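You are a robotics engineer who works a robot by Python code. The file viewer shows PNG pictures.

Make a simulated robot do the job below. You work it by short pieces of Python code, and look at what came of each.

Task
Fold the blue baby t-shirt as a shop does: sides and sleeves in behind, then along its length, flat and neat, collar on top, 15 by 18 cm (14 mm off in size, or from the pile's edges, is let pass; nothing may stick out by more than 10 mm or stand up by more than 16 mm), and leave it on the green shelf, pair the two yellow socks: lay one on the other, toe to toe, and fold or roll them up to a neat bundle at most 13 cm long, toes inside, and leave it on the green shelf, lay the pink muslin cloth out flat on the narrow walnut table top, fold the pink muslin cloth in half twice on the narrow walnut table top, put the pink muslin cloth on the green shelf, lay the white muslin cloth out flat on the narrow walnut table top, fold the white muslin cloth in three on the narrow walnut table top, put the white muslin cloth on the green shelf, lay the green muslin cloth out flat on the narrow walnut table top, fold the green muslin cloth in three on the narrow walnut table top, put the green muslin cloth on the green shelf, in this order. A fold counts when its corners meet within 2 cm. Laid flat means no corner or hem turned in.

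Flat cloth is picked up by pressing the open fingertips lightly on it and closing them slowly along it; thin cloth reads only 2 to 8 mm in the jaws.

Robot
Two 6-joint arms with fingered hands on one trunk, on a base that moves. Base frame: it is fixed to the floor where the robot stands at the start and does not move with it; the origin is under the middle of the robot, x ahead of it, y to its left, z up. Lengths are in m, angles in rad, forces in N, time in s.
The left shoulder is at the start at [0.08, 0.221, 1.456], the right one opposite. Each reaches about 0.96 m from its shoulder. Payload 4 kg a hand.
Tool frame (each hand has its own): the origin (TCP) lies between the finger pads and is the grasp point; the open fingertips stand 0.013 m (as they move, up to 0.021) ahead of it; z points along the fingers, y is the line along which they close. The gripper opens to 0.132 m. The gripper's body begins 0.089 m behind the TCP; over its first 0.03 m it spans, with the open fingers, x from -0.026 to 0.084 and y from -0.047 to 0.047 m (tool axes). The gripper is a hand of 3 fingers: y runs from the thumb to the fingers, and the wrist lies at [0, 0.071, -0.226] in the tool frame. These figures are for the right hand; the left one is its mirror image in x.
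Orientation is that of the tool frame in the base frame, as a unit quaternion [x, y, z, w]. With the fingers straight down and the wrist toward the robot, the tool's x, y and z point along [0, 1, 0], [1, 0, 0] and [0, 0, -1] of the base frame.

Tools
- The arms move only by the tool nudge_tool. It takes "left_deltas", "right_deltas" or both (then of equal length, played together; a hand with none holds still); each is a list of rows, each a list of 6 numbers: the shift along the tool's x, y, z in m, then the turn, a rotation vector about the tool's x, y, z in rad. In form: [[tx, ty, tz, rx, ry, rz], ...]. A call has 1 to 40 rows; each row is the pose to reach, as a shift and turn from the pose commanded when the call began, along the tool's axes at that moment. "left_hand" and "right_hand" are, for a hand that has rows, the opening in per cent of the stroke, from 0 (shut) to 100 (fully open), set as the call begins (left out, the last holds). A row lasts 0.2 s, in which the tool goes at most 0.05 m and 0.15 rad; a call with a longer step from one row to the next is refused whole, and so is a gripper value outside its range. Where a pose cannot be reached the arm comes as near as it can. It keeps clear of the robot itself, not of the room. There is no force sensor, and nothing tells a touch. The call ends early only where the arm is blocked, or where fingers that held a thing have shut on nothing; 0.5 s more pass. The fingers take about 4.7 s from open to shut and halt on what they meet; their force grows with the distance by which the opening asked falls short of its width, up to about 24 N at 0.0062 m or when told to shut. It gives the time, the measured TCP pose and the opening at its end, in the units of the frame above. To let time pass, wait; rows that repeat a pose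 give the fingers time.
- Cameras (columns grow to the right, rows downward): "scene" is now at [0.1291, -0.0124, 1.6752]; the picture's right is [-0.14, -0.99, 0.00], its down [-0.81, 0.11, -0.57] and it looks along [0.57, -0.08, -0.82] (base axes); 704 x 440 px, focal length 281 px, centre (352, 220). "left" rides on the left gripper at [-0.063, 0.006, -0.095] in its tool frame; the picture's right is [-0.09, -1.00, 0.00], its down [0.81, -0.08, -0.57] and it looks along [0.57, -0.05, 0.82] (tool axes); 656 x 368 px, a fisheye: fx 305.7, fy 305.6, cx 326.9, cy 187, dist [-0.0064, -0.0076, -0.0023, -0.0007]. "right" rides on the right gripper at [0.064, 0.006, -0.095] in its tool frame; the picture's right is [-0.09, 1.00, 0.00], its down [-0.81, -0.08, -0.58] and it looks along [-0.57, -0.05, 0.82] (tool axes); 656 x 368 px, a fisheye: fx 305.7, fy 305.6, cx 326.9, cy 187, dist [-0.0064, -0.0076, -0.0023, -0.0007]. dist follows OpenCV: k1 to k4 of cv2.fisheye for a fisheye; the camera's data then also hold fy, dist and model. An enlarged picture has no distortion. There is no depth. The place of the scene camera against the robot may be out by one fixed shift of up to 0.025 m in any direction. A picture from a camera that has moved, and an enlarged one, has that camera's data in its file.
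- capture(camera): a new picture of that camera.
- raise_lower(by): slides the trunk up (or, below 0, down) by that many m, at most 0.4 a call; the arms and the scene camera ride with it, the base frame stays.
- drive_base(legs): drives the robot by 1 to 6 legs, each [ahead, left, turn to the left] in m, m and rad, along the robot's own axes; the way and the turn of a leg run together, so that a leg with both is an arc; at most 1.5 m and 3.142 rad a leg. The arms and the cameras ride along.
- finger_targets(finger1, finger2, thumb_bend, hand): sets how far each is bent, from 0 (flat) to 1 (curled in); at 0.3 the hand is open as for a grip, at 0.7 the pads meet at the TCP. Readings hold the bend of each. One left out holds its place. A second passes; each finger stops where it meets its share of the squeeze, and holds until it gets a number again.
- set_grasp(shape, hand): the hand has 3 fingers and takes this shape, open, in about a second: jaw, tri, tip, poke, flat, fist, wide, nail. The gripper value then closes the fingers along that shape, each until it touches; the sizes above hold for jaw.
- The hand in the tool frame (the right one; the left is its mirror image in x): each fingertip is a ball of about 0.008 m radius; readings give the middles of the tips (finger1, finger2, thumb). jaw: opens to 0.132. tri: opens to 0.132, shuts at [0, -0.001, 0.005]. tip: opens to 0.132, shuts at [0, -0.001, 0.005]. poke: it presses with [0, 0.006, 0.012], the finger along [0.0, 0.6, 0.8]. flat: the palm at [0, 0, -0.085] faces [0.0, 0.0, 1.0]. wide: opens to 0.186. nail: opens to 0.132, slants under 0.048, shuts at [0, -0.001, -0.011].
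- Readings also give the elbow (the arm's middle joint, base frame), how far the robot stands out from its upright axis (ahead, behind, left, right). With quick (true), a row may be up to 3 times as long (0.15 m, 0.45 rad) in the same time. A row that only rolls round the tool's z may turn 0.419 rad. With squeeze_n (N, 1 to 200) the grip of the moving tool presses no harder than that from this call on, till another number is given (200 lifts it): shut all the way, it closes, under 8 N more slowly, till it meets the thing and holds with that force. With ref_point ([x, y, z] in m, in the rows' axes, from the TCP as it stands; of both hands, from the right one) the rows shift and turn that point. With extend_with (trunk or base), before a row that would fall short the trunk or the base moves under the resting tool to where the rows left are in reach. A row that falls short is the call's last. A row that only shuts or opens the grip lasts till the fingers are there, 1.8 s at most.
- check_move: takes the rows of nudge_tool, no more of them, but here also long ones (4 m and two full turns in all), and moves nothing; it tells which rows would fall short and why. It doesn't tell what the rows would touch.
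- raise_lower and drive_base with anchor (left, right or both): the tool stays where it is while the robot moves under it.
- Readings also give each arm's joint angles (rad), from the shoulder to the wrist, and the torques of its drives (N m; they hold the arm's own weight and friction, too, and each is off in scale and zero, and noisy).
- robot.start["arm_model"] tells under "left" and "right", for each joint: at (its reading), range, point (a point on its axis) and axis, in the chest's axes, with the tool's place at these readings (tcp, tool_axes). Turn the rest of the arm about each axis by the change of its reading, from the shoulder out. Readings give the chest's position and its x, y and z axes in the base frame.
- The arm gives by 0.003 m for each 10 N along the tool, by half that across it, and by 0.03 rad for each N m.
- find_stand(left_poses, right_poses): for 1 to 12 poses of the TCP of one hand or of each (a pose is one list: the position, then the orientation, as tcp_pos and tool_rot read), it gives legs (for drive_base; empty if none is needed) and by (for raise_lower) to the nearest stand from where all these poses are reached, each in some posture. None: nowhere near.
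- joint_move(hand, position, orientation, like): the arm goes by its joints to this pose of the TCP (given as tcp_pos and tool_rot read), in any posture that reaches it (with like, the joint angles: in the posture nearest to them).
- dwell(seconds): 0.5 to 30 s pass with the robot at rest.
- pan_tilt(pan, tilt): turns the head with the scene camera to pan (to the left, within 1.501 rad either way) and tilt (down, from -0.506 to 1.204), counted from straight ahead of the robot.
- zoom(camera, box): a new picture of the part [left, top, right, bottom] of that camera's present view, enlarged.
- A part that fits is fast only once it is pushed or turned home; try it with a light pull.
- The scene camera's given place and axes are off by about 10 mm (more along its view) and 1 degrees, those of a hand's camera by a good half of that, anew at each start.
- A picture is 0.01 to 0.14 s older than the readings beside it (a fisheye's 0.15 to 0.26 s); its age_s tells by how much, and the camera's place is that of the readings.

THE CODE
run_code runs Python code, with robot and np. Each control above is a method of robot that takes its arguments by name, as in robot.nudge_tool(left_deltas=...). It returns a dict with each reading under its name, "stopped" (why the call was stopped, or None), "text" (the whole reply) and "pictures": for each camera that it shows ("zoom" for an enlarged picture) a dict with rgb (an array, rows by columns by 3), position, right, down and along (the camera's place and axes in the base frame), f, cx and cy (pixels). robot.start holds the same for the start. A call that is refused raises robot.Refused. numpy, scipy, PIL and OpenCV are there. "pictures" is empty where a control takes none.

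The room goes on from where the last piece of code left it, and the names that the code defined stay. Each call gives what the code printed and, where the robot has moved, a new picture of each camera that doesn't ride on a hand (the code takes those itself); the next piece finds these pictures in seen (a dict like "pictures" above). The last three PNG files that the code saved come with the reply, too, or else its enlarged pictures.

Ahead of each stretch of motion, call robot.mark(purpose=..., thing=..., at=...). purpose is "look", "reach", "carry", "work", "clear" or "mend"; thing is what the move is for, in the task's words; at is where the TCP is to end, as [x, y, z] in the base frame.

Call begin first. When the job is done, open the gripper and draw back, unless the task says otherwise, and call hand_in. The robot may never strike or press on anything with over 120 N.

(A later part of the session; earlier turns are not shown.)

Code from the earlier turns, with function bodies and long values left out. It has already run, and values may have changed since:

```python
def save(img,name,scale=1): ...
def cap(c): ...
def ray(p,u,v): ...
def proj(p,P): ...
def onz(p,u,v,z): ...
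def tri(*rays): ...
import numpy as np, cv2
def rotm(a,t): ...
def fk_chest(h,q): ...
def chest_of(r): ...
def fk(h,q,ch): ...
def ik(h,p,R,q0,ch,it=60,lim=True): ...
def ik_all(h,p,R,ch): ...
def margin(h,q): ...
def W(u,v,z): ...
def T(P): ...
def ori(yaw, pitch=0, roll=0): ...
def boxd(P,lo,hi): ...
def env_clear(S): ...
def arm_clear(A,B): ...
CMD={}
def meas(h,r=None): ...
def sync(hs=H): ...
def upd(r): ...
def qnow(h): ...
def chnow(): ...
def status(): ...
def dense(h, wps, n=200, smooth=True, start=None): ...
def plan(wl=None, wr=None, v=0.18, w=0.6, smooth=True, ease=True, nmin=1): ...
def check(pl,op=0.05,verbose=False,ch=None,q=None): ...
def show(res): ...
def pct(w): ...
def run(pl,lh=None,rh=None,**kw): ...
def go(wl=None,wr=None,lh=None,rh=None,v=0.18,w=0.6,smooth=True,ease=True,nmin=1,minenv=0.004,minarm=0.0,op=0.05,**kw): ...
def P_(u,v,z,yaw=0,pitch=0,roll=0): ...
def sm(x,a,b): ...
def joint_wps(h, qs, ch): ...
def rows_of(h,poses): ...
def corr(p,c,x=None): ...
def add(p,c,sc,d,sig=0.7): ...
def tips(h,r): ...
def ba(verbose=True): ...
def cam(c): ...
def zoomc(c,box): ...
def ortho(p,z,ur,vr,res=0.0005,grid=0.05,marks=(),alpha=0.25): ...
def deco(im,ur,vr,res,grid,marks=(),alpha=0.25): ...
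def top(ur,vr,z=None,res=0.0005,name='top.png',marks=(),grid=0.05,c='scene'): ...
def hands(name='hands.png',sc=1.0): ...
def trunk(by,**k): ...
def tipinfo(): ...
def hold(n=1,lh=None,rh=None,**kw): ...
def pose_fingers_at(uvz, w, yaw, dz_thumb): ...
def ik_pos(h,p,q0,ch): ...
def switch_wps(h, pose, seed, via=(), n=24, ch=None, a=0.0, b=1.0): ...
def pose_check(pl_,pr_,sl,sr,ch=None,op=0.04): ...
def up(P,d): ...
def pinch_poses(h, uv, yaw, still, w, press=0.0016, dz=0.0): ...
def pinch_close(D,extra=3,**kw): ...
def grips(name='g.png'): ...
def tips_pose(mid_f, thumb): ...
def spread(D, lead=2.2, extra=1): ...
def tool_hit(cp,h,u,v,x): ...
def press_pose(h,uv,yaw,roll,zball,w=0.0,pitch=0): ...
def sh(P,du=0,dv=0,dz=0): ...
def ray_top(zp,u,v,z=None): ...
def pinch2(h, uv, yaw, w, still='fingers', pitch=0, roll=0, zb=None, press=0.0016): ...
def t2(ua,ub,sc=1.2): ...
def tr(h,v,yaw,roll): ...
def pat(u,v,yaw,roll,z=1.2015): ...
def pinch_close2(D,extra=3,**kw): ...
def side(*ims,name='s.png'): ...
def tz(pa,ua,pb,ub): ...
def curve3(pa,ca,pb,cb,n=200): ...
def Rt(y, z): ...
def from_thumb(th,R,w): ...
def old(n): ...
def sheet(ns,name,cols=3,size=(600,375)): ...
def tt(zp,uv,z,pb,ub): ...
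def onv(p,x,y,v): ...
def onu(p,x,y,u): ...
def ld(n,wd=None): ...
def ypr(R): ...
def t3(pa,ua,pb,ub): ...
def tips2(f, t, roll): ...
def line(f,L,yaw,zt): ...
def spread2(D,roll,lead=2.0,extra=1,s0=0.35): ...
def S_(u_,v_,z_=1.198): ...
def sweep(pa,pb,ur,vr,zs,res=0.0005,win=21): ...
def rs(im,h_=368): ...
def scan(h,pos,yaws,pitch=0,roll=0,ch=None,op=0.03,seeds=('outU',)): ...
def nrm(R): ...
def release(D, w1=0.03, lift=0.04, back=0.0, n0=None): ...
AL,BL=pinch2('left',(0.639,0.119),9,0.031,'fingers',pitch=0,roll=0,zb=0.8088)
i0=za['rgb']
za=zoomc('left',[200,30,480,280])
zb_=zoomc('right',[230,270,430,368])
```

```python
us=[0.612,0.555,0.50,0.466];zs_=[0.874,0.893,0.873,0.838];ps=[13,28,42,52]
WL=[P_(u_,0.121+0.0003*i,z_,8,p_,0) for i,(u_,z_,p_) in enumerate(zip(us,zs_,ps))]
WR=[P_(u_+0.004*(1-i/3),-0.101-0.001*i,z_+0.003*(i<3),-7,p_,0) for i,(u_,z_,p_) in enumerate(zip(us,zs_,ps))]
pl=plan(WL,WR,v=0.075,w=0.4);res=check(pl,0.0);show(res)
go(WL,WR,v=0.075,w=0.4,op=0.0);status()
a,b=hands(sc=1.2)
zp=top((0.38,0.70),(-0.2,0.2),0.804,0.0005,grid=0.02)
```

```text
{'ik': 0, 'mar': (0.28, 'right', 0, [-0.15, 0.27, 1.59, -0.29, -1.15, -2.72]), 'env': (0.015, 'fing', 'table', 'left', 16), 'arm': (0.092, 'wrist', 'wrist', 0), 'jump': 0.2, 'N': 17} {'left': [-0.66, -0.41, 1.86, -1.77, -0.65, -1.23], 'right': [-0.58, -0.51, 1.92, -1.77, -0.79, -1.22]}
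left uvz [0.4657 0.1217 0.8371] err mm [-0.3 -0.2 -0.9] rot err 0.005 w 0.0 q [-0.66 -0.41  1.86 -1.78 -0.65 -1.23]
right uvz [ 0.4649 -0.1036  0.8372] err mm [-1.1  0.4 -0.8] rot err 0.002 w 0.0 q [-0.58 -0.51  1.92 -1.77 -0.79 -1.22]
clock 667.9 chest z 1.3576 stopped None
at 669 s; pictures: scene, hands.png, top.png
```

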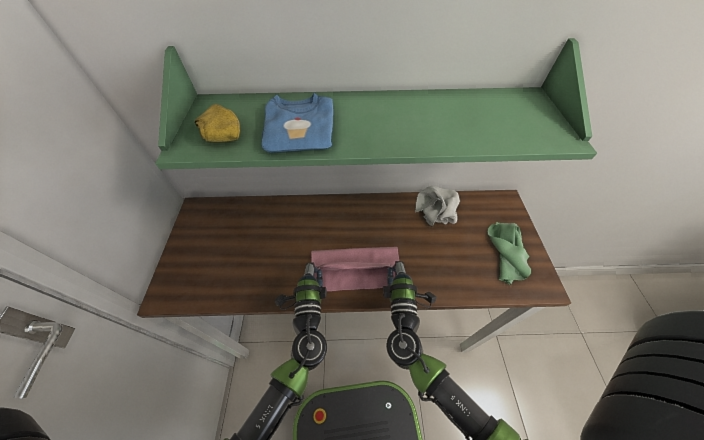

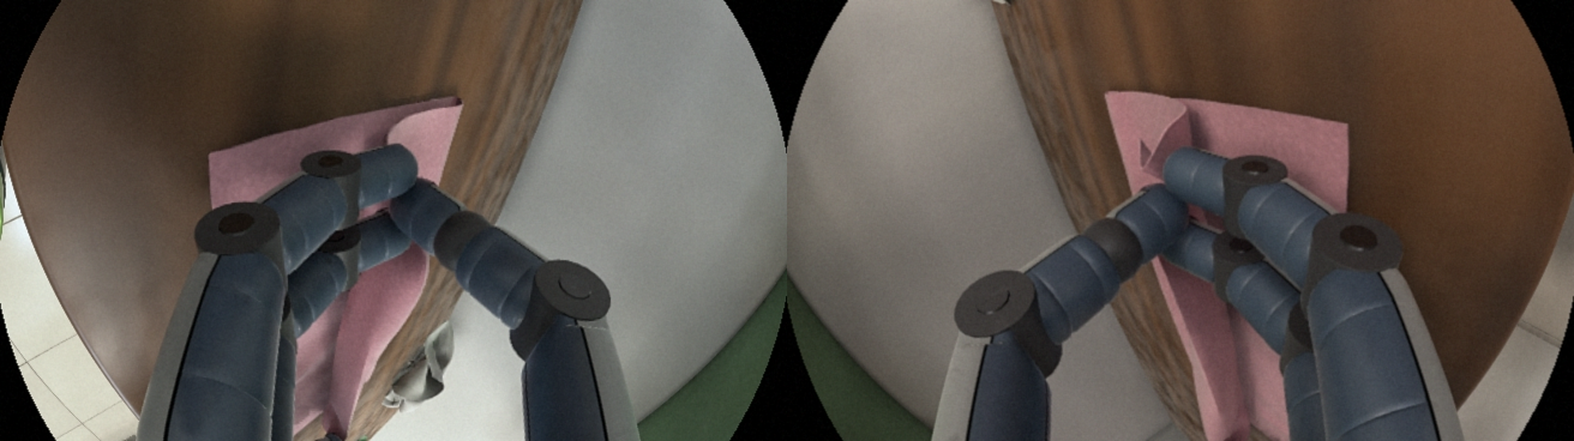

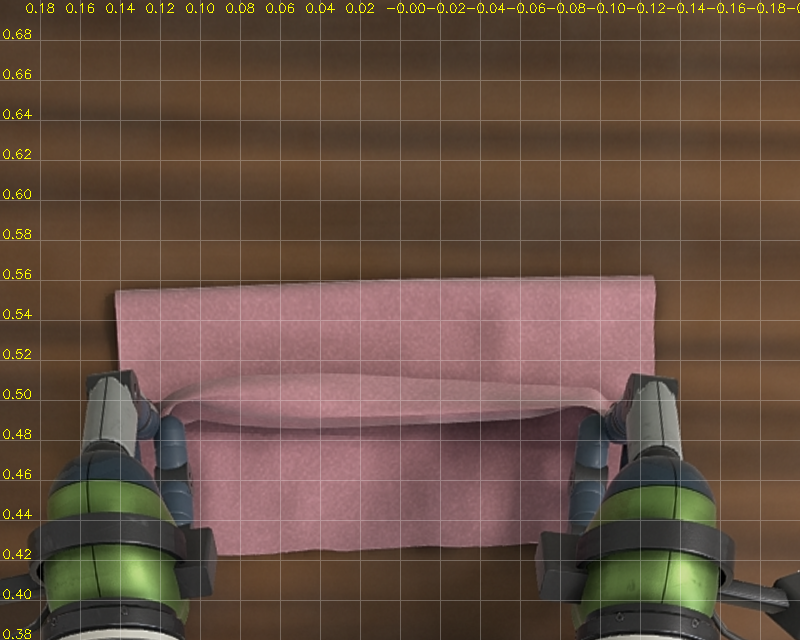

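```python
go([P_(0.457,0.123,0.827,8,40,0)],[P_(0.459,-0.105,0.827,-7,40,0)],v=0.04,w=0.4,op=0.0,minenv=0.0)
robot.mark(purpose='clear',thing='pink muslin cloth',at=W(0.44,0.01,0.85).tolist())
pl={'left':[],'right':[]}
for i in range(9):
    s=(i+1)/9
    for h,(u_,v_,y_) in (('left',(0.457,0.123,8)),('right',(0.459,-0.105,-7))):pl[h].append(P_(u_-0.022*s,v_,0.827+0.010*min(1,s*1.6)+0.012*max(0,s-0.6)/0.4,y_,40-22*s,0))
res=check(pl,0.03);show(res)
run(pl,0.03,0.03);status()
a,b=hands(sc=1.2)
zp=top((0.38,0.60),(-0.2,0.2),0.804,0.0005,grid=0.02)
```

```text
{'ik': 0, 'mar': (0.36, 'right', 8, [-0.41, -0.4, 2.21, -0.62, -0.99, -2.36]), 'env': (0.004, 'fing', 'table', 'left', 0), 'arm': (0.104, 'wrist', 'wrist', 8), 'jump': 0.12, 'N': 9} {'left': [-0.55, -0.28, 2.12, -0.55, -0.98, -2.45], 'right': [-0.41, -0.4, 2.21, -0.62, -0.99, -2.36]}
left uvz [0.4349 0.1232 0.8477] err mm [-0.1  0.2 -1.3] rot err 0.004 w 0.0309 q [-0.56 -0.29  2.13 -0.57 -0.98 -2.43]
right uvz [ 0.4366 -0.1047  0.8479] err mm [-0.4  0.3 -1.1] rot err 0.004 w 0.031 q [-0.42 -0.41  2.22 -0.64 -1.   -2.35]
clock 675.2 chest z 1.3576 stopped None
at 675 s; pictures: scene, hands.png, top.png
```

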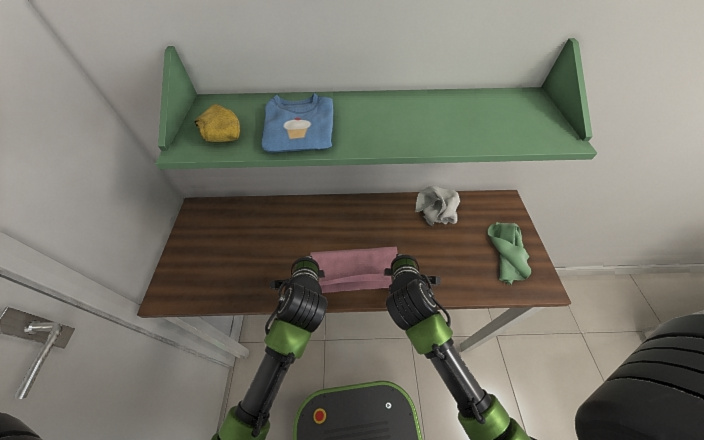

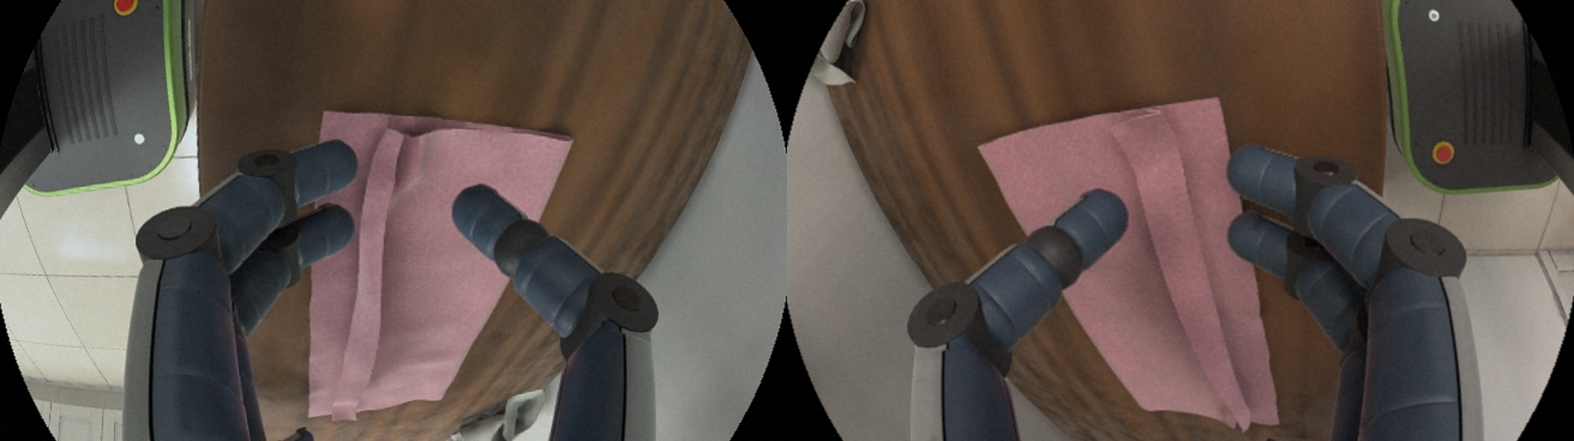

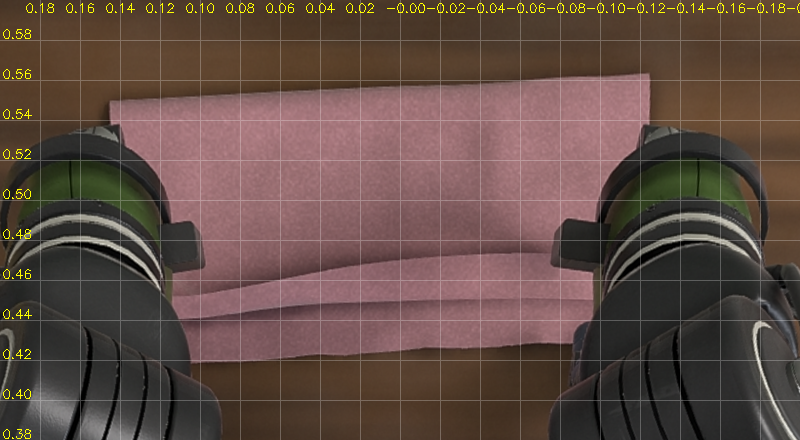

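```python
za=zoomc('left',[240,70,420,368]);zb_=zoomc('right',[230,60,430,368]);side(za['rgb'],zb_['rgb'])
```

```text
at 675 s; pictures: s.png
```

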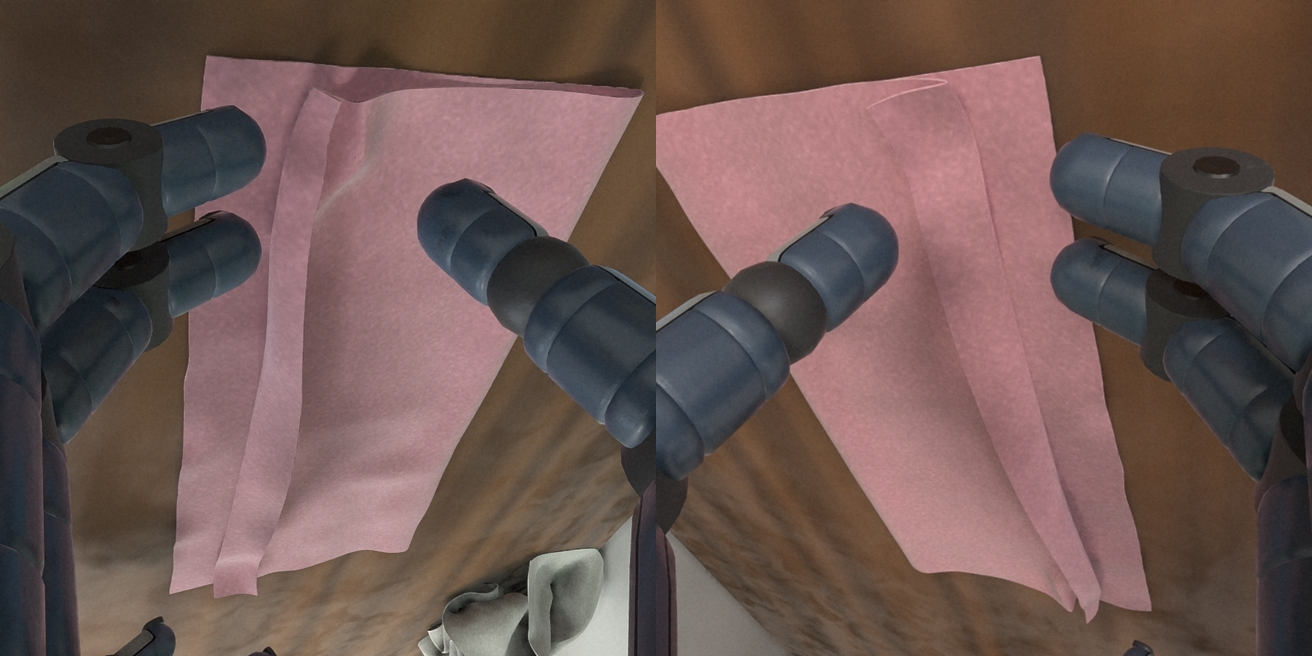

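```python
print('L tip',t3(za,(341,100),zb_,(432,621)),'L crease',t3(za,(316,88),zb_,(443,598)),'L valley',t3(za,(358,102),zb_,(416,610)))
print('R tip',t3(za,(257,595),zb_,(210,108)),'R crease',t3(za,(214,597),zb_,(292,82)))
print('NL',t3(za,(207,56),zb_,(495,610)),'NR',t3(za,(170,593),zb_,(385,57)),'fold L',t3(za,(642,93),zb_,(257,570)))
```

```text
L tip (array([0.4439, 0.1358, 0.8165]), 0.7) L crease (array([0.4407, 0.1342, 0.8062]), 0.0) L valley (array([0.451 , 0.1343, 0.8135]), 1.8)
R tip (array([ 0.47  , -0.1226,  0.8146]), 1.2) R crease (array([ 0.4497, -0.1249,  0.8099]), 1.0)
NL (array([0.4156, 0.1379, 0.8044]), 1.2) NR (array([ 0.4293, -0.1258,  0.803 ]), 0.7) fold L (array([0.5431, 0.144 , 0.8087]), 1.8)
at 675 s; pictures: none, as the robot has not moved
```

```python
def thumb_at(t,yaw,pitch,roll,w):
    R=ori(yaw,pitch,roll);return (W(*t)-R@np.array([0,-w/2-0.009,0.004]),R)
def fing_at(t,yaw,pitch,roll,w):
    R=ori(yaw,pitch,roll);return (W(*t)-R@np.array([0,w/2+0.0085,0.005]),R)
robot.mark(purpose='work',thing='turned hem of the pink muslin cloth, smoothed out',at=W(0.42,-0.03,0.82).tolist())
PIN=P_(0.508,0.085,0.8148,6,-0.5,-2.5)
S0=thumb_at((0.492,-0.025,0.8142),-8,-13,4,0.031);S1=thumb_at((0.440,-0.025,0.8138),-8,-13,4,0.031)
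WL=[P_(0.49,0.095,0.845,7,6,-2),up(PIN,0.012),PIN];WR=[P_(0.455,-0.05,0.85,-8,0,3),up(S0,0.018),S0]
pl=plan(WL,WR,v=0.09);res=check(pl,0.031);show(res)
go(WL,WR,v=0.09,op=0.031)
go(None,[S1],v=0.035,op=0.031);status();tipinfo()
a,b=hands(sc=1.2)
```

```text
{'ik': 0, 'mar': (0.33, 'left', 6, [-0.46, 0.09, 1.77, -0.26, -1.23, -2.67]), 'env': (0.017, 'fing', 'table', 'left', 8), 'arm': (0.011, 'wrist', 'wrist', 7), 'jump': 0.1, 'N': 9} {'left': [-0.46, 0.09, 1.75, -0.27, -1.2, -2.66], 'right': [-0.37, 0.06, 1.84, -0.24, -1.5, -2.53]}
left uvz [0.5085 0.0856 0.8153] err mm [0.5 0.6 0.5] rot err 0.01 w 0.0304 q [-0.46  0.08  1.76 -0.28 -1.2  -2.66]
right uvz [ 0.4164 -0.0214  0.8221] err mm [-0.9  0.5 -1.3] rot err 0.002 w 0.031 q [-0.45 -0.07  1.98 -0.27 -1.52 -2.46]
clock 680.2 chest z 1.3576 stopped None
left tips uvz [[0.4847, 0.0949, 0.8101], [0.4862, 0.071, 0.8107], [0.5322, 0.0871, 0.8115]] bend [0.61, 0.61, 0.61] tq [0.65, 9.57, -0.12, 7.02, -0.02, 0.13, -0.07]
right tips uvz [[0.3913, -0.0302, 0.8219], [0.3947, -0.0056, 0.8227], [0.4388, -0.0244, 0.8128]] bend [0.61, 0.61, 0.61] tq [-0.85, 8.42, 0.02, 8.52, -0.18, 0.32, -0.07]
at 680 s; pictures: scene, hands.png
```

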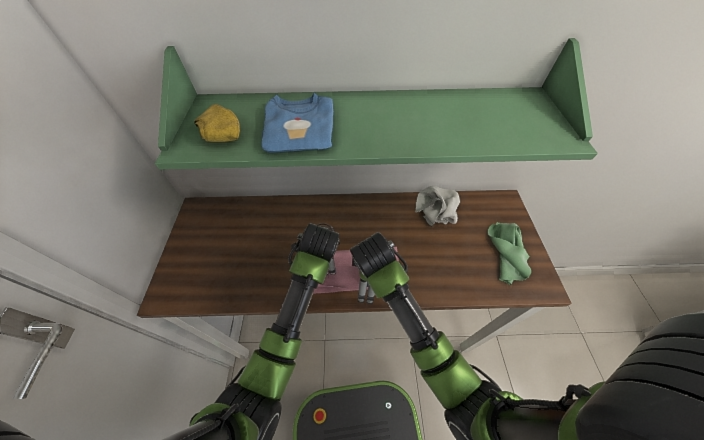

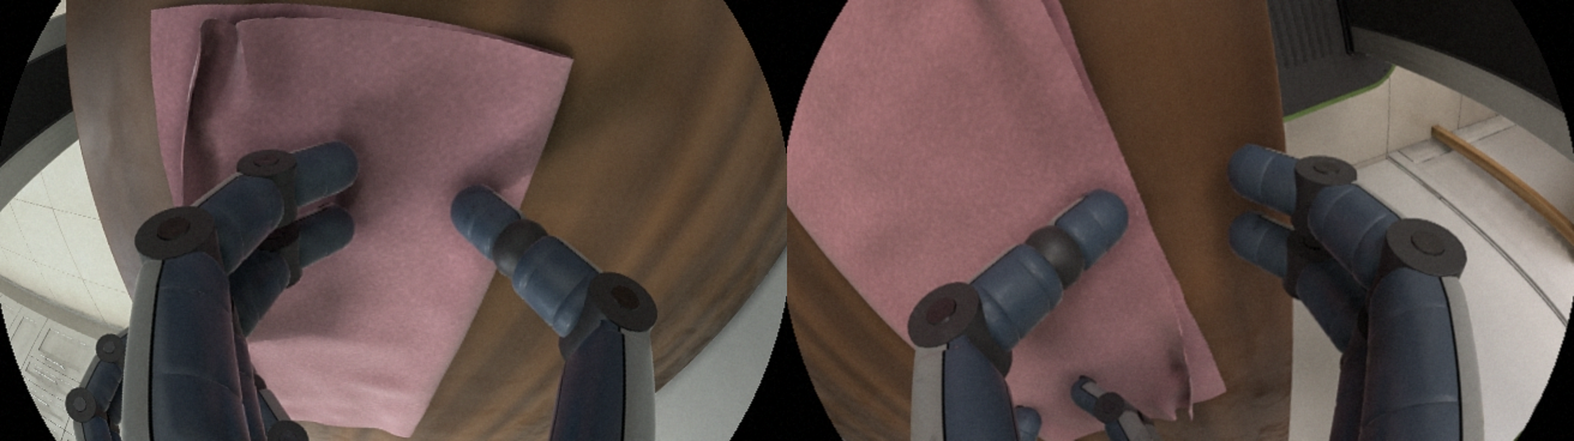

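```python
zb_=zoomc('right',[40,0,360,200]);save(zb_['rgb'],'b.png')
save(ortho(zb_,0.805,(0.39,0.58),(-0.16,-0.02),0.0003,0.02),'o.png')
za=zoomc('left',[90,0,330,200]);save(ortho(za,0.805,(0.39,0.58),(0.03,0.17),0.0003,0.02),'o2.png')
```

```text
at 680 s; pictures: b.png, o.png, o2.png
```

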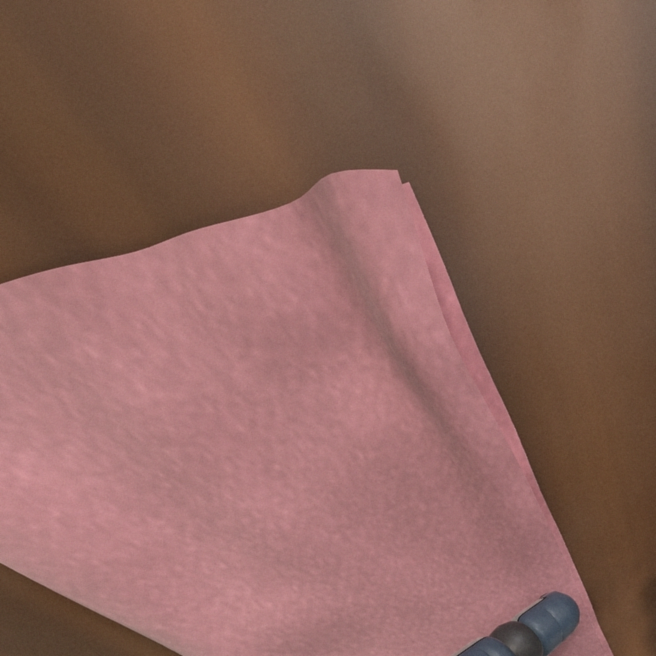

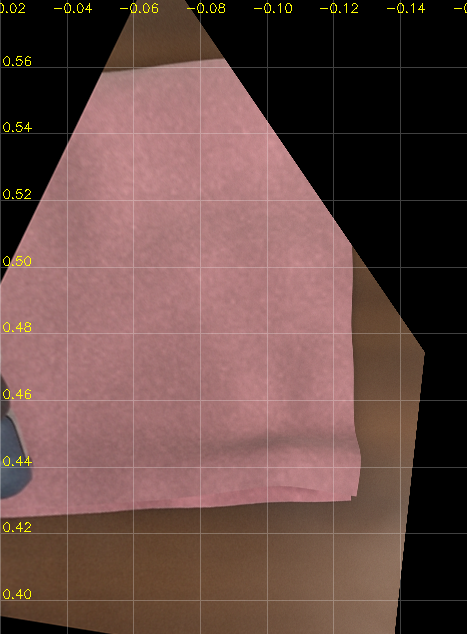

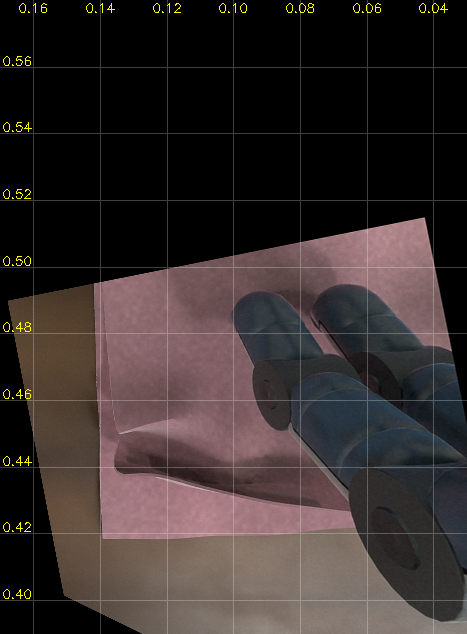

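```python
PR=thumb_at((0.440,-0.025,0.8105),-8,-13,4,0.031)
S0=thumb_at((0.472,0.120,0.8140),6,-13,-1,0.031);S1=thumb_at((0.428,0.122,0.8130),6,-13,-1,0.031)
WL=[up(CMD['left'],0.018),up(S0,0.014),S0];WR=[PR,PR,PR]
pl=plan(WL,WR,v=0.09);res=check(pl,0.031);show(res)
go(WL,WR,v=0.09,op=0.031)
go([S1],None,v=0.035,op=0.031);status()
robot.mark(purpose='reach',thing='left end of the half-folded pink muslin cloth',at=W(0.48,0.125,0.815).tolist())
WL=[up(CMD['left'],0.02),P_(0.42,0.20,0.87,20,0,-3)];WR=[up(CMD['right'],0.02),P_(0.45,-0.02,0.87,-25,0,2)]
go(WL,WR,v=0.12,op=0.031);status()
a,b=hands(sc=1.2)
zp=top((0.38,0.60),(-0.2,0.2),0.804,0.0005,grid=0.02)
```

```text
{'ik': 0, 'mar': (0.23, 'left', 5, [-0.4, 0.06, 1.88, -0.18, -1.49, -2.77]), 'env': (0.018, 'thumb', 'table', 'right', 1), 'arm': (0.017, 'wrist', 'wrist', 0), 'jump': 0.07, 'N': 8} {'left': [-0.4, 0.05, 1.84, -0.18, -1.46, -2.77], 'right': [-0.44, -0.06, 1.96, -0.27, -1.52, -2.47]}
left uvz [0.4055 0.1199 0.8218] err mm [ 0.3  0.4 -0.6] rot err 0.004 w 0.0302 q [-0.44 -0.06  1.97 -0.2  -1.48 -2.74]
right uvz [ 0.4172 -0.0212  0.8214] err mm [-0.1  0.7  1.3] rot err 0.007 w 0.0299 q [-0.45 -0.07  1.98 -0.28 -1.52 -2.46]
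clock 684.4 chest z 1.3576 stopped None
left uvz [0.4199 0.2008 0.8693] err mm [-0.1  0.8 -0.7] rot err 0.007 w 0.0302 q [-0.25 -0.17  2.19 -0.27 -1.39 -2.68]
right uvz [ 0.4497 -0.0194  0.8693] err mm [-0.3  0.6 -0.7] rot err 0.004 w 0.0304 q [-0.54 -0.03  2.05 -0.58 -1.62 -2.19]
clock 686.4 chest z 1.3576 stopped None
at 686 s; pictures: scene, hands.png, top.png
```

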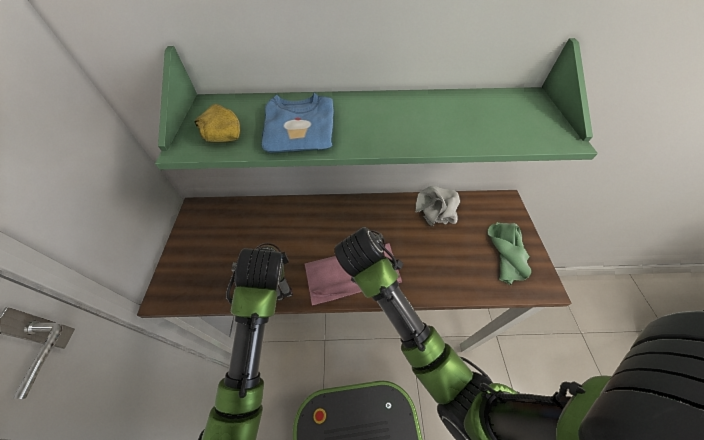

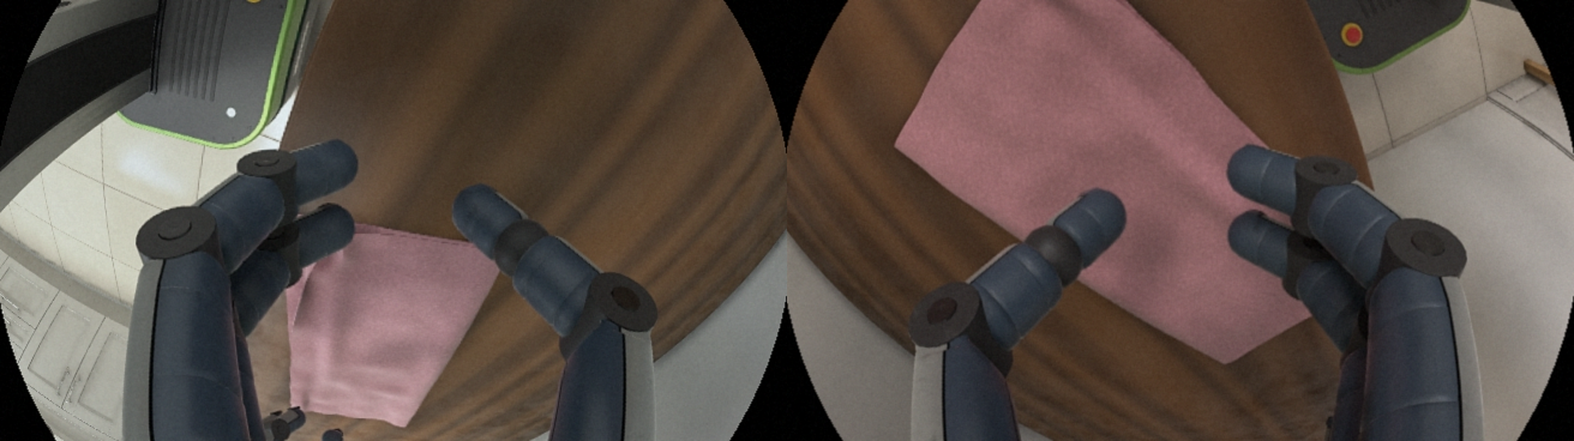

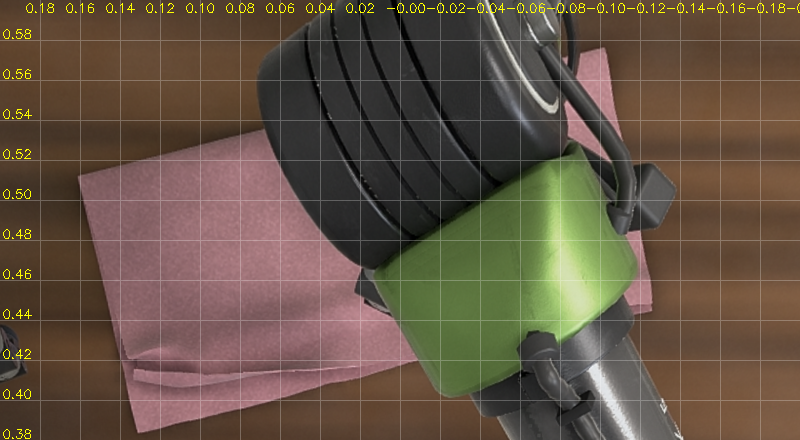

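```python
robot.mark(purpose='mend',thing='left corner of the pink muslin cloth',at=W(0.425,0.12,0.815).tolist())
t0=(0.466,0.1285,0.8098);f0=(0.4355,0.1215,0.8130);f1=(0.390,0.111,0.8108)
P0,w0=tips2(f0,t0,0);print(w0,ypr(P0[1]))
WL=[P_(0.445,0.14,0.848,14,-4,0),up(P0,0.012),P0]
pl=plan(WL,None,v=0.09);res=check(pl,0.02);show(res)
go(WL,None,w0,None,v=0.09,op=0.02);status();tipinfo()
za=zoomc('left',[180,30,460,260]);i0=za['rgb']
spread2({'left':(f0,t0,f1,t0)},{'left':0},lead=1.6);status();tipinfo()
za=zoomc('left',[180,30,460,260]);side(i0,za['rgb'])
```

```text
0.014456159969074449 [12.8 -7.5 -1.7]
{'ik': 0, 'mar': (0.33, 'left', 0, [-0.26, -0.15, 2.17, -0.27, -1.4, -2.68]), 'env': (0.018, 'thumb', 'table', 'left', 7), 'arm': (0.016, 'wrist', 'wrist', 5), 'jump': 0.07, 'N': 8} {'left': [-0.41, -0.0, 1.87, -0.28, -1.38, -2.63], 'right': [-0.54, -0.03, 2.05, -0.58, -1.62, -2.19]}
left uvz [0.4516 0.1256 0.8173] err mm [0.8 0.6 1.4] rot err 0.005 w 0.0141 q [-0.42 -0.01  1.89 -0.28 -1.39 -2.63]
right uvz [ 0.4493 -0.0192  0.869 ] err mm [-0.7  0.8 -1. ] rot err 0.002 w 0.0304 q [-0.54 -0.03  2.05 -0.58 -1.62 -2.19]
clock 688.4 chest z 1.3577 stopped None
left tips uvz [[0.4339, 0.1343, 0.8143], [0.4386, 0.1102, 0.8144], [0.4661, 0.1284, 0.8114]] bend [0.66, 0.66, 0.66] tq [0.16, 6.82, -0.2, 6.81, 0.07, 0.15, 0.01]
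right tips uvz [[0.4233, -0.0206, 0.8637], [0.4335, 0.002, 0.8645], [0.4715, -0.0299, 0.8646]] bend [0.61, 0.61, 0.61] tq [-0.9, 9.32, -0.2, 7.87, -0.39, 0.35, -0.13]
left uvz [0.4285 0.1203 0.816 ] err mm [0.8 0.6 1.2] rot err 0.007 w 0.059 q [-0.49 -0.12  1.98 -0.38 -1.3  -2.54]
right uvz [ 0.4493 -0.0193  0.8689] err mm [-0.7  0.7 -1.1] rot err 0.002 w 0.0304 q [-0.54 -0.03  2.05 -0.58 -1.62 -2.19]
clock 691.0 chest z 1.3576 stopped None
left tips uvz [[0.3891, 0.1228, 0.8118], [0.3936, 0.1001, 0.8121], [0.465, 0.1287, 0.8098]] bend [0.52, 0.52, 0.53] tq [0.84, 5.02, -0.31, 6.8, -0.15, 0.11, -0.11]
right tips uvz [[0.4232, -0.0207, 0.8636], [0.4334, 0.0019, 0.8644], [0.4714, -0.03, 0.8645]] bend [0.61, 0.61, 0.61] tq [-0.97, 10.22, -0.22, 8.25, -0.51, 0.32, -0.03]
at 691 s; pictures: scene, s.png
```

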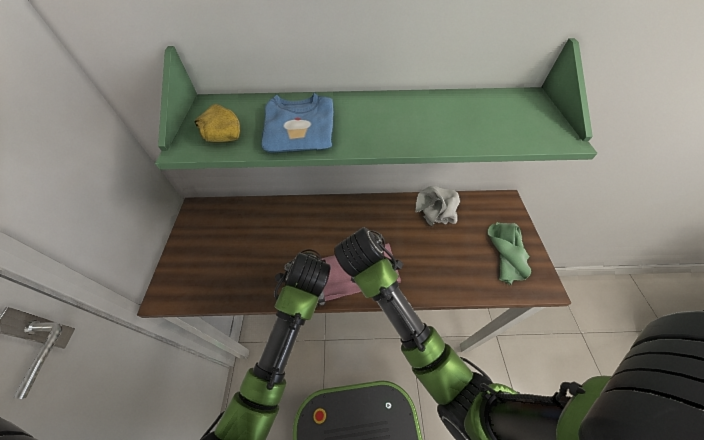

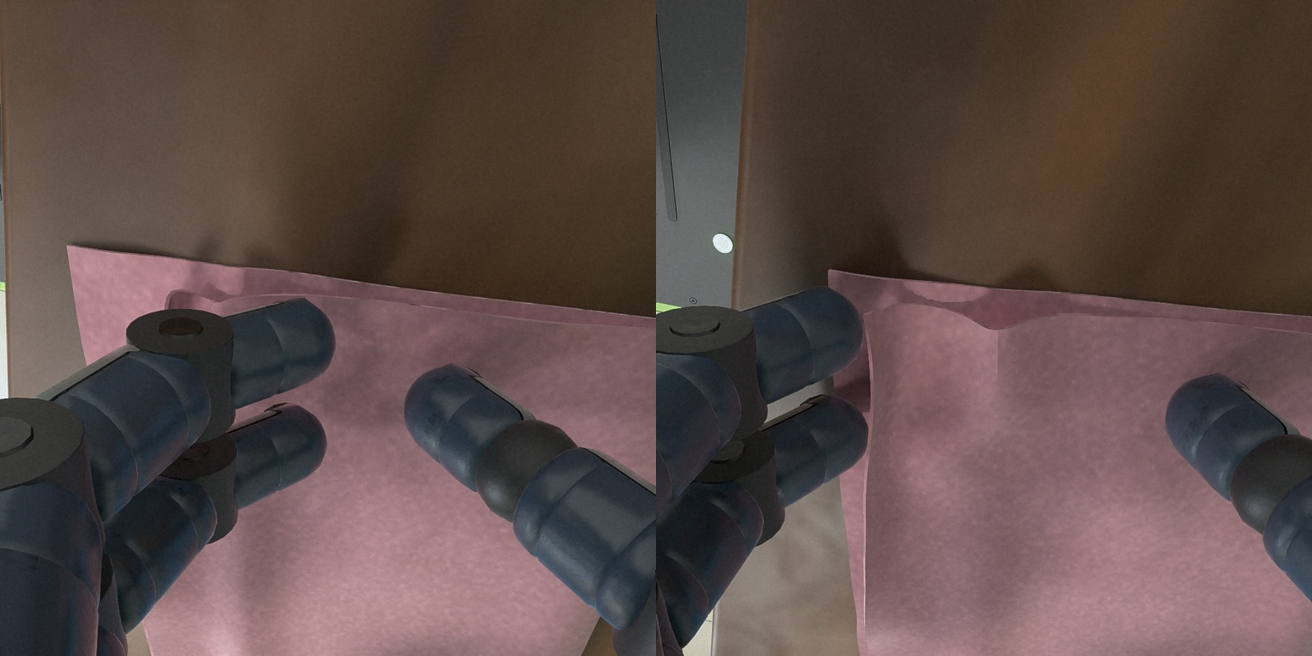

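```python
robot.mark(purpose='reach',thing='middle of the half-folded pink muslin cloth',at=W(0.479,0.0155,0.815).tolist())
WL=[up(CMD['left'],0.025),P_(0.42,0.22,0.87,20,0,-3),P_(0.41,0.30,0.89,32,2,-4)];WR=[P_(0.452,-0.022,0.87,-30,0,2),P_(0.465,-0.03,0.866,-55,0,1),P_(0.477,0.005,0.862,-77,0,0)]
pl=plan(WL,WR,v=0.12);res=check(pl,0.05);show(res)
go(WL,WR,0.03,0.031,v=0.12,op=0.05);status()
a,b=hands(sc=1.2)
zp=top((0.36,0.62),(-0.18,0.2),0.804,0.0005,grid=0.02)
zb_=zoomc('right',[0,0,656,368]);save(ortho(b,0.805,(0.36,0.62),(-0.18,0.2),0.0005,0.02),'o.png')
```

```text
{'ik': 0.0463, 'mar': (0.0, 'right', 8, [-0.55, 0.19, 1.76, -0.76, -2.01, -1.59]), 'env': (0.025, 'fing', 'table', 'left', 0), 'arm': (0.002, 'wrist', 'wrist', 1), 'jump': 0.1, 'N': 11} {'left': [0.06, -0.16, 2.24, -0.19, -1.41, -2.76], 'right': [-0.56, 0.24, 1.69, -0.75, -2.01, -1.48]}
{'ik': 0.0463, 'mar': (0.0, 'right', 8, [-0.55, 0.19, 1.76, -0.76, -2.01, -1.59]), 'env': (0.025, 'fing', 'table', 'left', 0), 'arm': (0.002, 'wrist', 'wrist', 1), 'jump': 0.1, 'N': 11} {'left': [0.06, -0.16, 2.24, -0.19, -1.41, -2.76], 'right': [-0.56, 0.24, 1.69, -0.75, -2.01, -1.48]}
Traceback (most recent call last):
  File "code307", line 4, in <module>
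    go(WL,WR,0.03,0.031,v=0.12,op=0.05);status()
    ~~^^^^^^^^^^^^^^^^^^^^^^^^^^^^^^^^^
RuntimeError: plan check failed
at 691 s; pictures: none, as the robot has not moved
```

```python
for dz in (0.05,0.08,0.12):
    ch=(chnow()[0]+np.array([0,0,dz]),chnow()[1]);print(dz)
    scan('right',(0.479,0.0155,0.815),(-77,),2,1,ch);scan('right',(0.479,0.0155,0.88),(-77,),8,4,ch);scan('right',(0.47,0.0155,0.95),(-60,-40),12,4,ch);scan('right',(0.34,-0.03,0.88),(-12,),0,0,ch);scan('right',(0.55,-0.04,0.825),(-10,),-35,0,ch)
```

```text
0.05
  right (0.479, 0.0155, 0.815) yaw -77 p 2 r 1 outU [-0.58  0.21  1.45 -0.66 -1.9  -1.24] mar 0.11 (0.017, 'fing', 'table')
  right (0.479, 0.0155, 0.88) yaw -77 p 8 r 4 outU [-0.59  0.15  1.71 -0.71 -1.97 -1.3 ] mar 0.03 (0.081, 'fing', 'table')
  right (0.47, 0.0155, 0.95) yaw -60 p 12 r 4 outU [-0.65  0.1   1.96 -0.83 -1.92 -1.62] mar 0.09 (0.093, 'flange', 'shelf')
  right (0.47, 0.0155, 0.95) yaw -40 p 12 r 4 outU [-0.65  0.04  2.02 -0.79 -1.7  -1.87] mar 0.31 (0.099, 'flange', 'shelf')
  right (0.34, -0.03, 0.88) yaw -12 p 0 r 0 outU [-0.75 -0.31  2.19 -0.6  -1.51 -2.15] mar 0.38 (0.086, 'thumb', 'table')
  right (0.55, -0.04, 0.825) yaw -10 p -35 r 0 outU [-0.23  0.49  1.05 -0.13 -1.51 -2.66] mar 0.34 (0.008, 'thumb', 'table')
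0.08
  right (0.479, 0.0155, 0.815) yaw -77 p 2 r 1 outU [-0.58  0.21  1.36 -0.65 -1.83 -1.18] mar 0.18 (0.017, 'fing', 'table')
  right (0.479, 0.0155, 0.88) yaw -77 p 8 r 4 outU [-0.59  0.14  1.64 -0.69 -1.91 -1.24] mar 0.1 (0.081, 'wrist', 'shelf')
  right (0.47, 0.0155, 0.95) yaw -60 p 12 r 4 outU [-0.65  0.07  1.9  -0.81 -1.86 -1.55] mar 0.15 (0.093, 'flange', 'shelf')
  right (0.47, 0.0155, 0.95) yaw -40 p 12 r 4 outU [-0.65  0.01  1.96 -0.79 -1.63 -1.81] mar 0.37 (0.099, 'flange', 'shelf')
  right (0.34, -0.03, 0.88) yaw -12 p 0 r 0 outU [-0.75 -0.32  2.11 -0.6  -1.43 -2.1 ] mar 0.46 (0.086, 'thumb', 'table')
  right (0.55, -0.04, 0.825) yaw -10 p -35 r 0 outU [-0.23  0.51  0.93 -0.13 -1.41 -2.64] mar 0.36 (0.008, 'thumb', 'table')
0.12
  right (0.479, 0.0155, 0.815) yaw -77 p 2 r 1 outU [-0.58  0.23  1.21 -0.63 -1.73 -1.1 ] mar 0.28 (0.017, 'fing', 'table')
  right (0.479, 0.0155, 0.88) yaw -77 p 8 r 4 outU [-0.59  0.14  1.53 -0.67 -1.82 -1.16] mar 0.19 (0.081, 'wrist', 'shelf')
  right (0.47, 0.0155, 0.95) yaw -60 p 12 r 4 outU [-0.65  0.05  1.81 -0.79 -1.78 -1.47] mar 0.23 (0.093, 'flange', 'shelf')
  right (0.47, 0.0155, 0.95) yaw -40 p 12 r 4 outU [-0.65 -0.02  1.87 -0.78 -1.55 -1.73] mar 0.46 (0.099, 'flange', 'shelf')
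  right (0.34, -0.03, 0.88) yaw -12 p 0 r 0 outU [-0.75 -0.33  1.99 -0.62 -1.33 -2.03] mar 0.57 (0.086, 'thumb', 'table')
  right (0.55, -0.04, 0.825) yaw -10 p -35 r 0 outU [-0.23  0.57  0.71 -0.14 -1.25 -2.62] mar 0.38 (0.008, 'thumb', 'table')
at 691 s; pictures: none, as the robot has not moved
```

```python
trunk(0.08)
WL=[P_(0.42,0.22,0.90,20,0,-3),P_(0.42,0.30,0.91,32,2,-4)];WR=[P_(0.462,-0.025,0.91,-48,2,2),P_(0.477,0.008,0.862,-77,3,1)]
pl=plan(WL,WR,v=0.12);res=check(pl,0.05);show(res)
go(WL,WR,0.03,0.031,v=0.12,op=0.05);status()
a,b=hands(sc=1.2)
zp=top((0.36,0.62),(-0.18,0.2),0.804,0.0005,grid=0.02)
save(ortho(b,0.805,(0.36,0.62),(-0.18,0.2),0.0005,0.02),'o.png')
```

```text
{'ik': 0, 'mar': (0.07, 'right', 10, [-0.58, 0.18, 1.53, -0.68, -1.93, -1.27]), 'env': (0.064, 'fing', 'table', 'right', 10), 'arm': (0.018, 'wrist', 'wrist', 0), 'jump': 0.12, 'N': 11} {'left': [0.06, -0.19, 2.08, -0.2, -1.23, -2.72], 'right': [-0.58, 0.18, 1.53, -0.68, -1.93, -1.27]}
left uvz [0.4202 0.2992 0.9102] err mm [ 0.2 -0.8  0.2] rot err 0.006 w 0.0291 q [ 0.05 -0.2   2.1  -0.21 -1.23 -2.71]
right uvz [0.4774 0.0076 0.8626] err mm [ 0.4 -0.4  0.6] rot err 0.008 w 0.0304 q [-0.58  0.18  1.55 -0.69 -1.94 -1.27]
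clock 696.1 chest z 1.4374 stopped None
at 696 s; pictures: scene, hands.png, top.png, o.png
```

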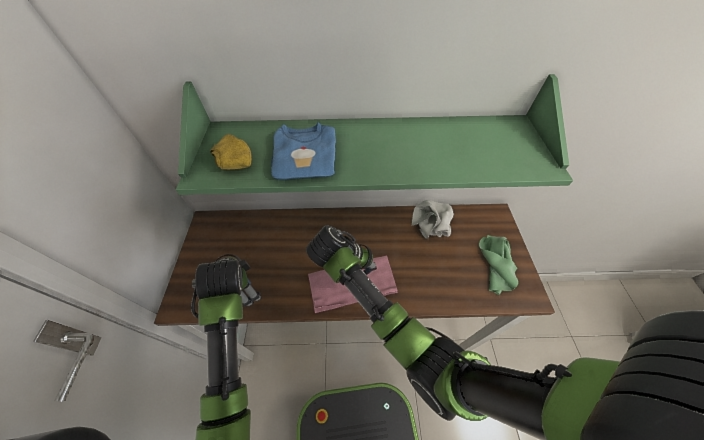

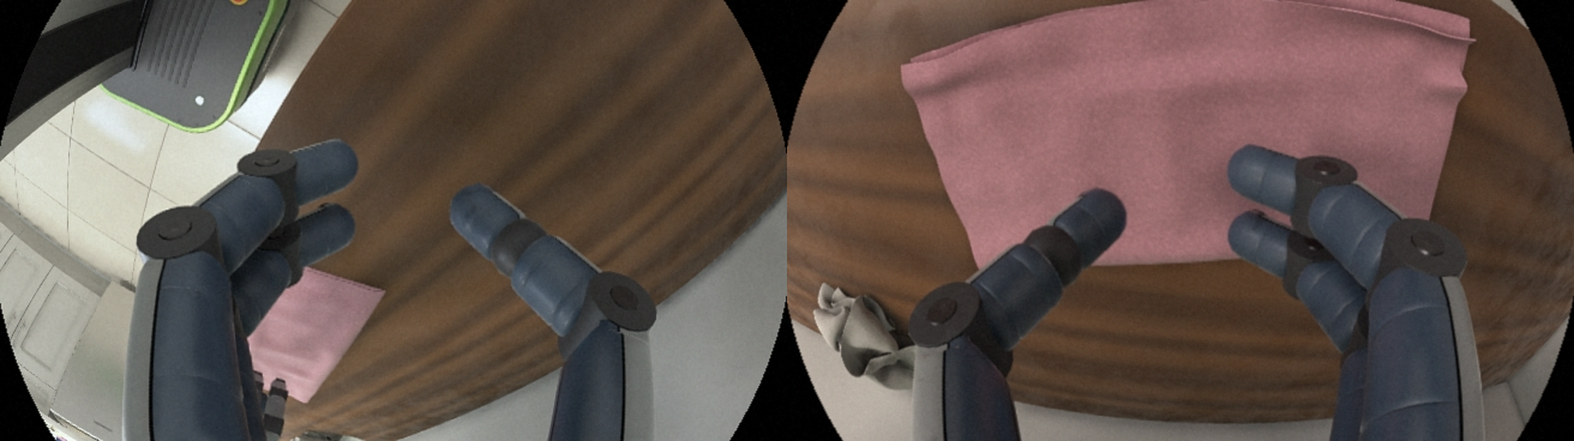

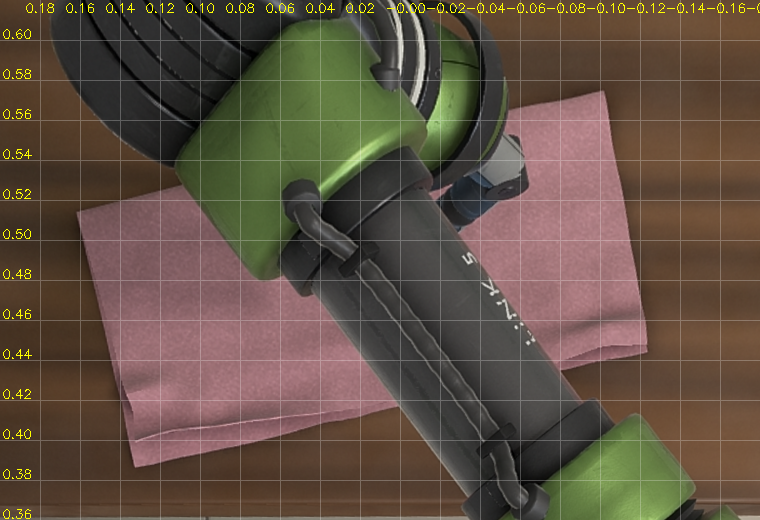

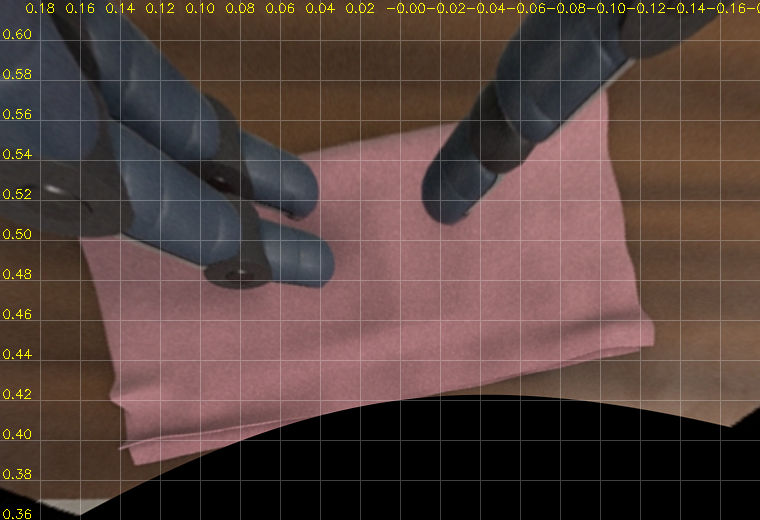

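```python
status()
import inspect
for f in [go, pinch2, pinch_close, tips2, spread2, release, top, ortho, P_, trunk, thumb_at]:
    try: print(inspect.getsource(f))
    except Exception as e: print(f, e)
cam('scene')
```

```text
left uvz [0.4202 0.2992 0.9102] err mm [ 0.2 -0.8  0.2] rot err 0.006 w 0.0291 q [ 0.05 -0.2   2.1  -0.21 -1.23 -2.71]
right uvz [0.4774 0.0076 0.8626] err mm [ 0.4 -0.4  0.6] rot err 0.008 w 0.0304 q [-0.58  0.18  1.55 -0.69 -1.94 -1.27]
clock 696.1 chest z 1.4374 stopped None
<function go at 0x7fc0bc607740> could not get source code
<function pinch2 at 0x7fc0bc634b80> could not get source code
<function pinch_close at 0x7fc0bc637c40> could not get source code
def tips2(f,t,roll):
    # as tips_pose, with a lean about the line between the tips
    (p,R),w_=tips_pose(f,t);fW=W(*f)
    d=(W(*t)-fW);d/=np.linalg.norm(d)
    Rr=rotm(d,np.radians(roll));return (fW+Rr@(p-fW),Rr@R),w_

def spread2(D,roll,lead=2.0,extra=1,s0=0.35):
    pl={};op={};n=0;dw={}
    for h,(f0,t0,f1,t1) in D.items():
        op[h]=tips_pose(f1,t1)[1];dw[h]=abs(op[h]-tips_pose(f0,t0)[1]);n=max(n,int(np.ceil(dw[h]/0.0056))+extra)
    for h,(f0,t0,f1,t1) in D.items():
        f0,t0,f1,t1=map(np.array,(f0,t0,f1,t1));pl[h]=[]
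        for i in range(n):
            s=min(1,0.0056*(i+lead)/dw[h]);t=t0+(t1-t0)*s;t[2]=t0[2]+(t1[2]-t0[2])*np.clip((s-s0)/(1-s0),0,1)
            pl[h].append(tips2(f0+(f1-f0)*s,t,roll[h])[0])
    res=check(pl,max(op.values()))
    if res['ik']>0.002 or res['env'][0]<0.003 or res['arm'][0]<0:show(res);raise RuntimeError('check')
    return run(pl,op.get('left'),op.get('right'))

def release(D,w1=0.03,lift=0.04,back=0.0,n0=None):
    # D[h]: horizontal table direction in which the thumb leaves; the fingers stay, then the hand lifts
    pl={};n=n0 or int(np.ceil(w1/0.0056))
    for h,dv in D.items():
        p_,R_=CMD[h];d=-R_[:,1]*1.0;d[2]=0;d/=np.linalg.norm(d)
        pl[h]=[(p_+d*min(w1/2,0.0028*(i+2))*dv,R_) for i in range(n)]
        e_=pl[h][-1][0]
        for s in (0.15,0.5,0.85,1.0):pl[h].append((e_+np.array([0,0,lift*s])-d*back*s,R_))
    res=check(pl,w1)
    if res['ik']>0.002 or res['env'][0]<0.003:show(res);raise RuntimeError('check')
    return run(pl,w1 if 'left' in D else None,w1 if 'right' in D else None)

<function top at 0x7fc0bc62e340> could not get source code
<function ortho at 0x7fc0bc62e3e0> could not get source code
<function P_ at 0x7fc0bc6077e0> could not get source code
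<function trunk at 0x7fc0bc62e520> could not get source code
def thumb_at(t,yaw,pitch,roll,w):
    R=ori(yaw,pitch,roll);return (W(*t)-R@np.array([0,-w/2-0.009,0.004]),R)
at 696 s; pictures: none, as the robot has not moved
```

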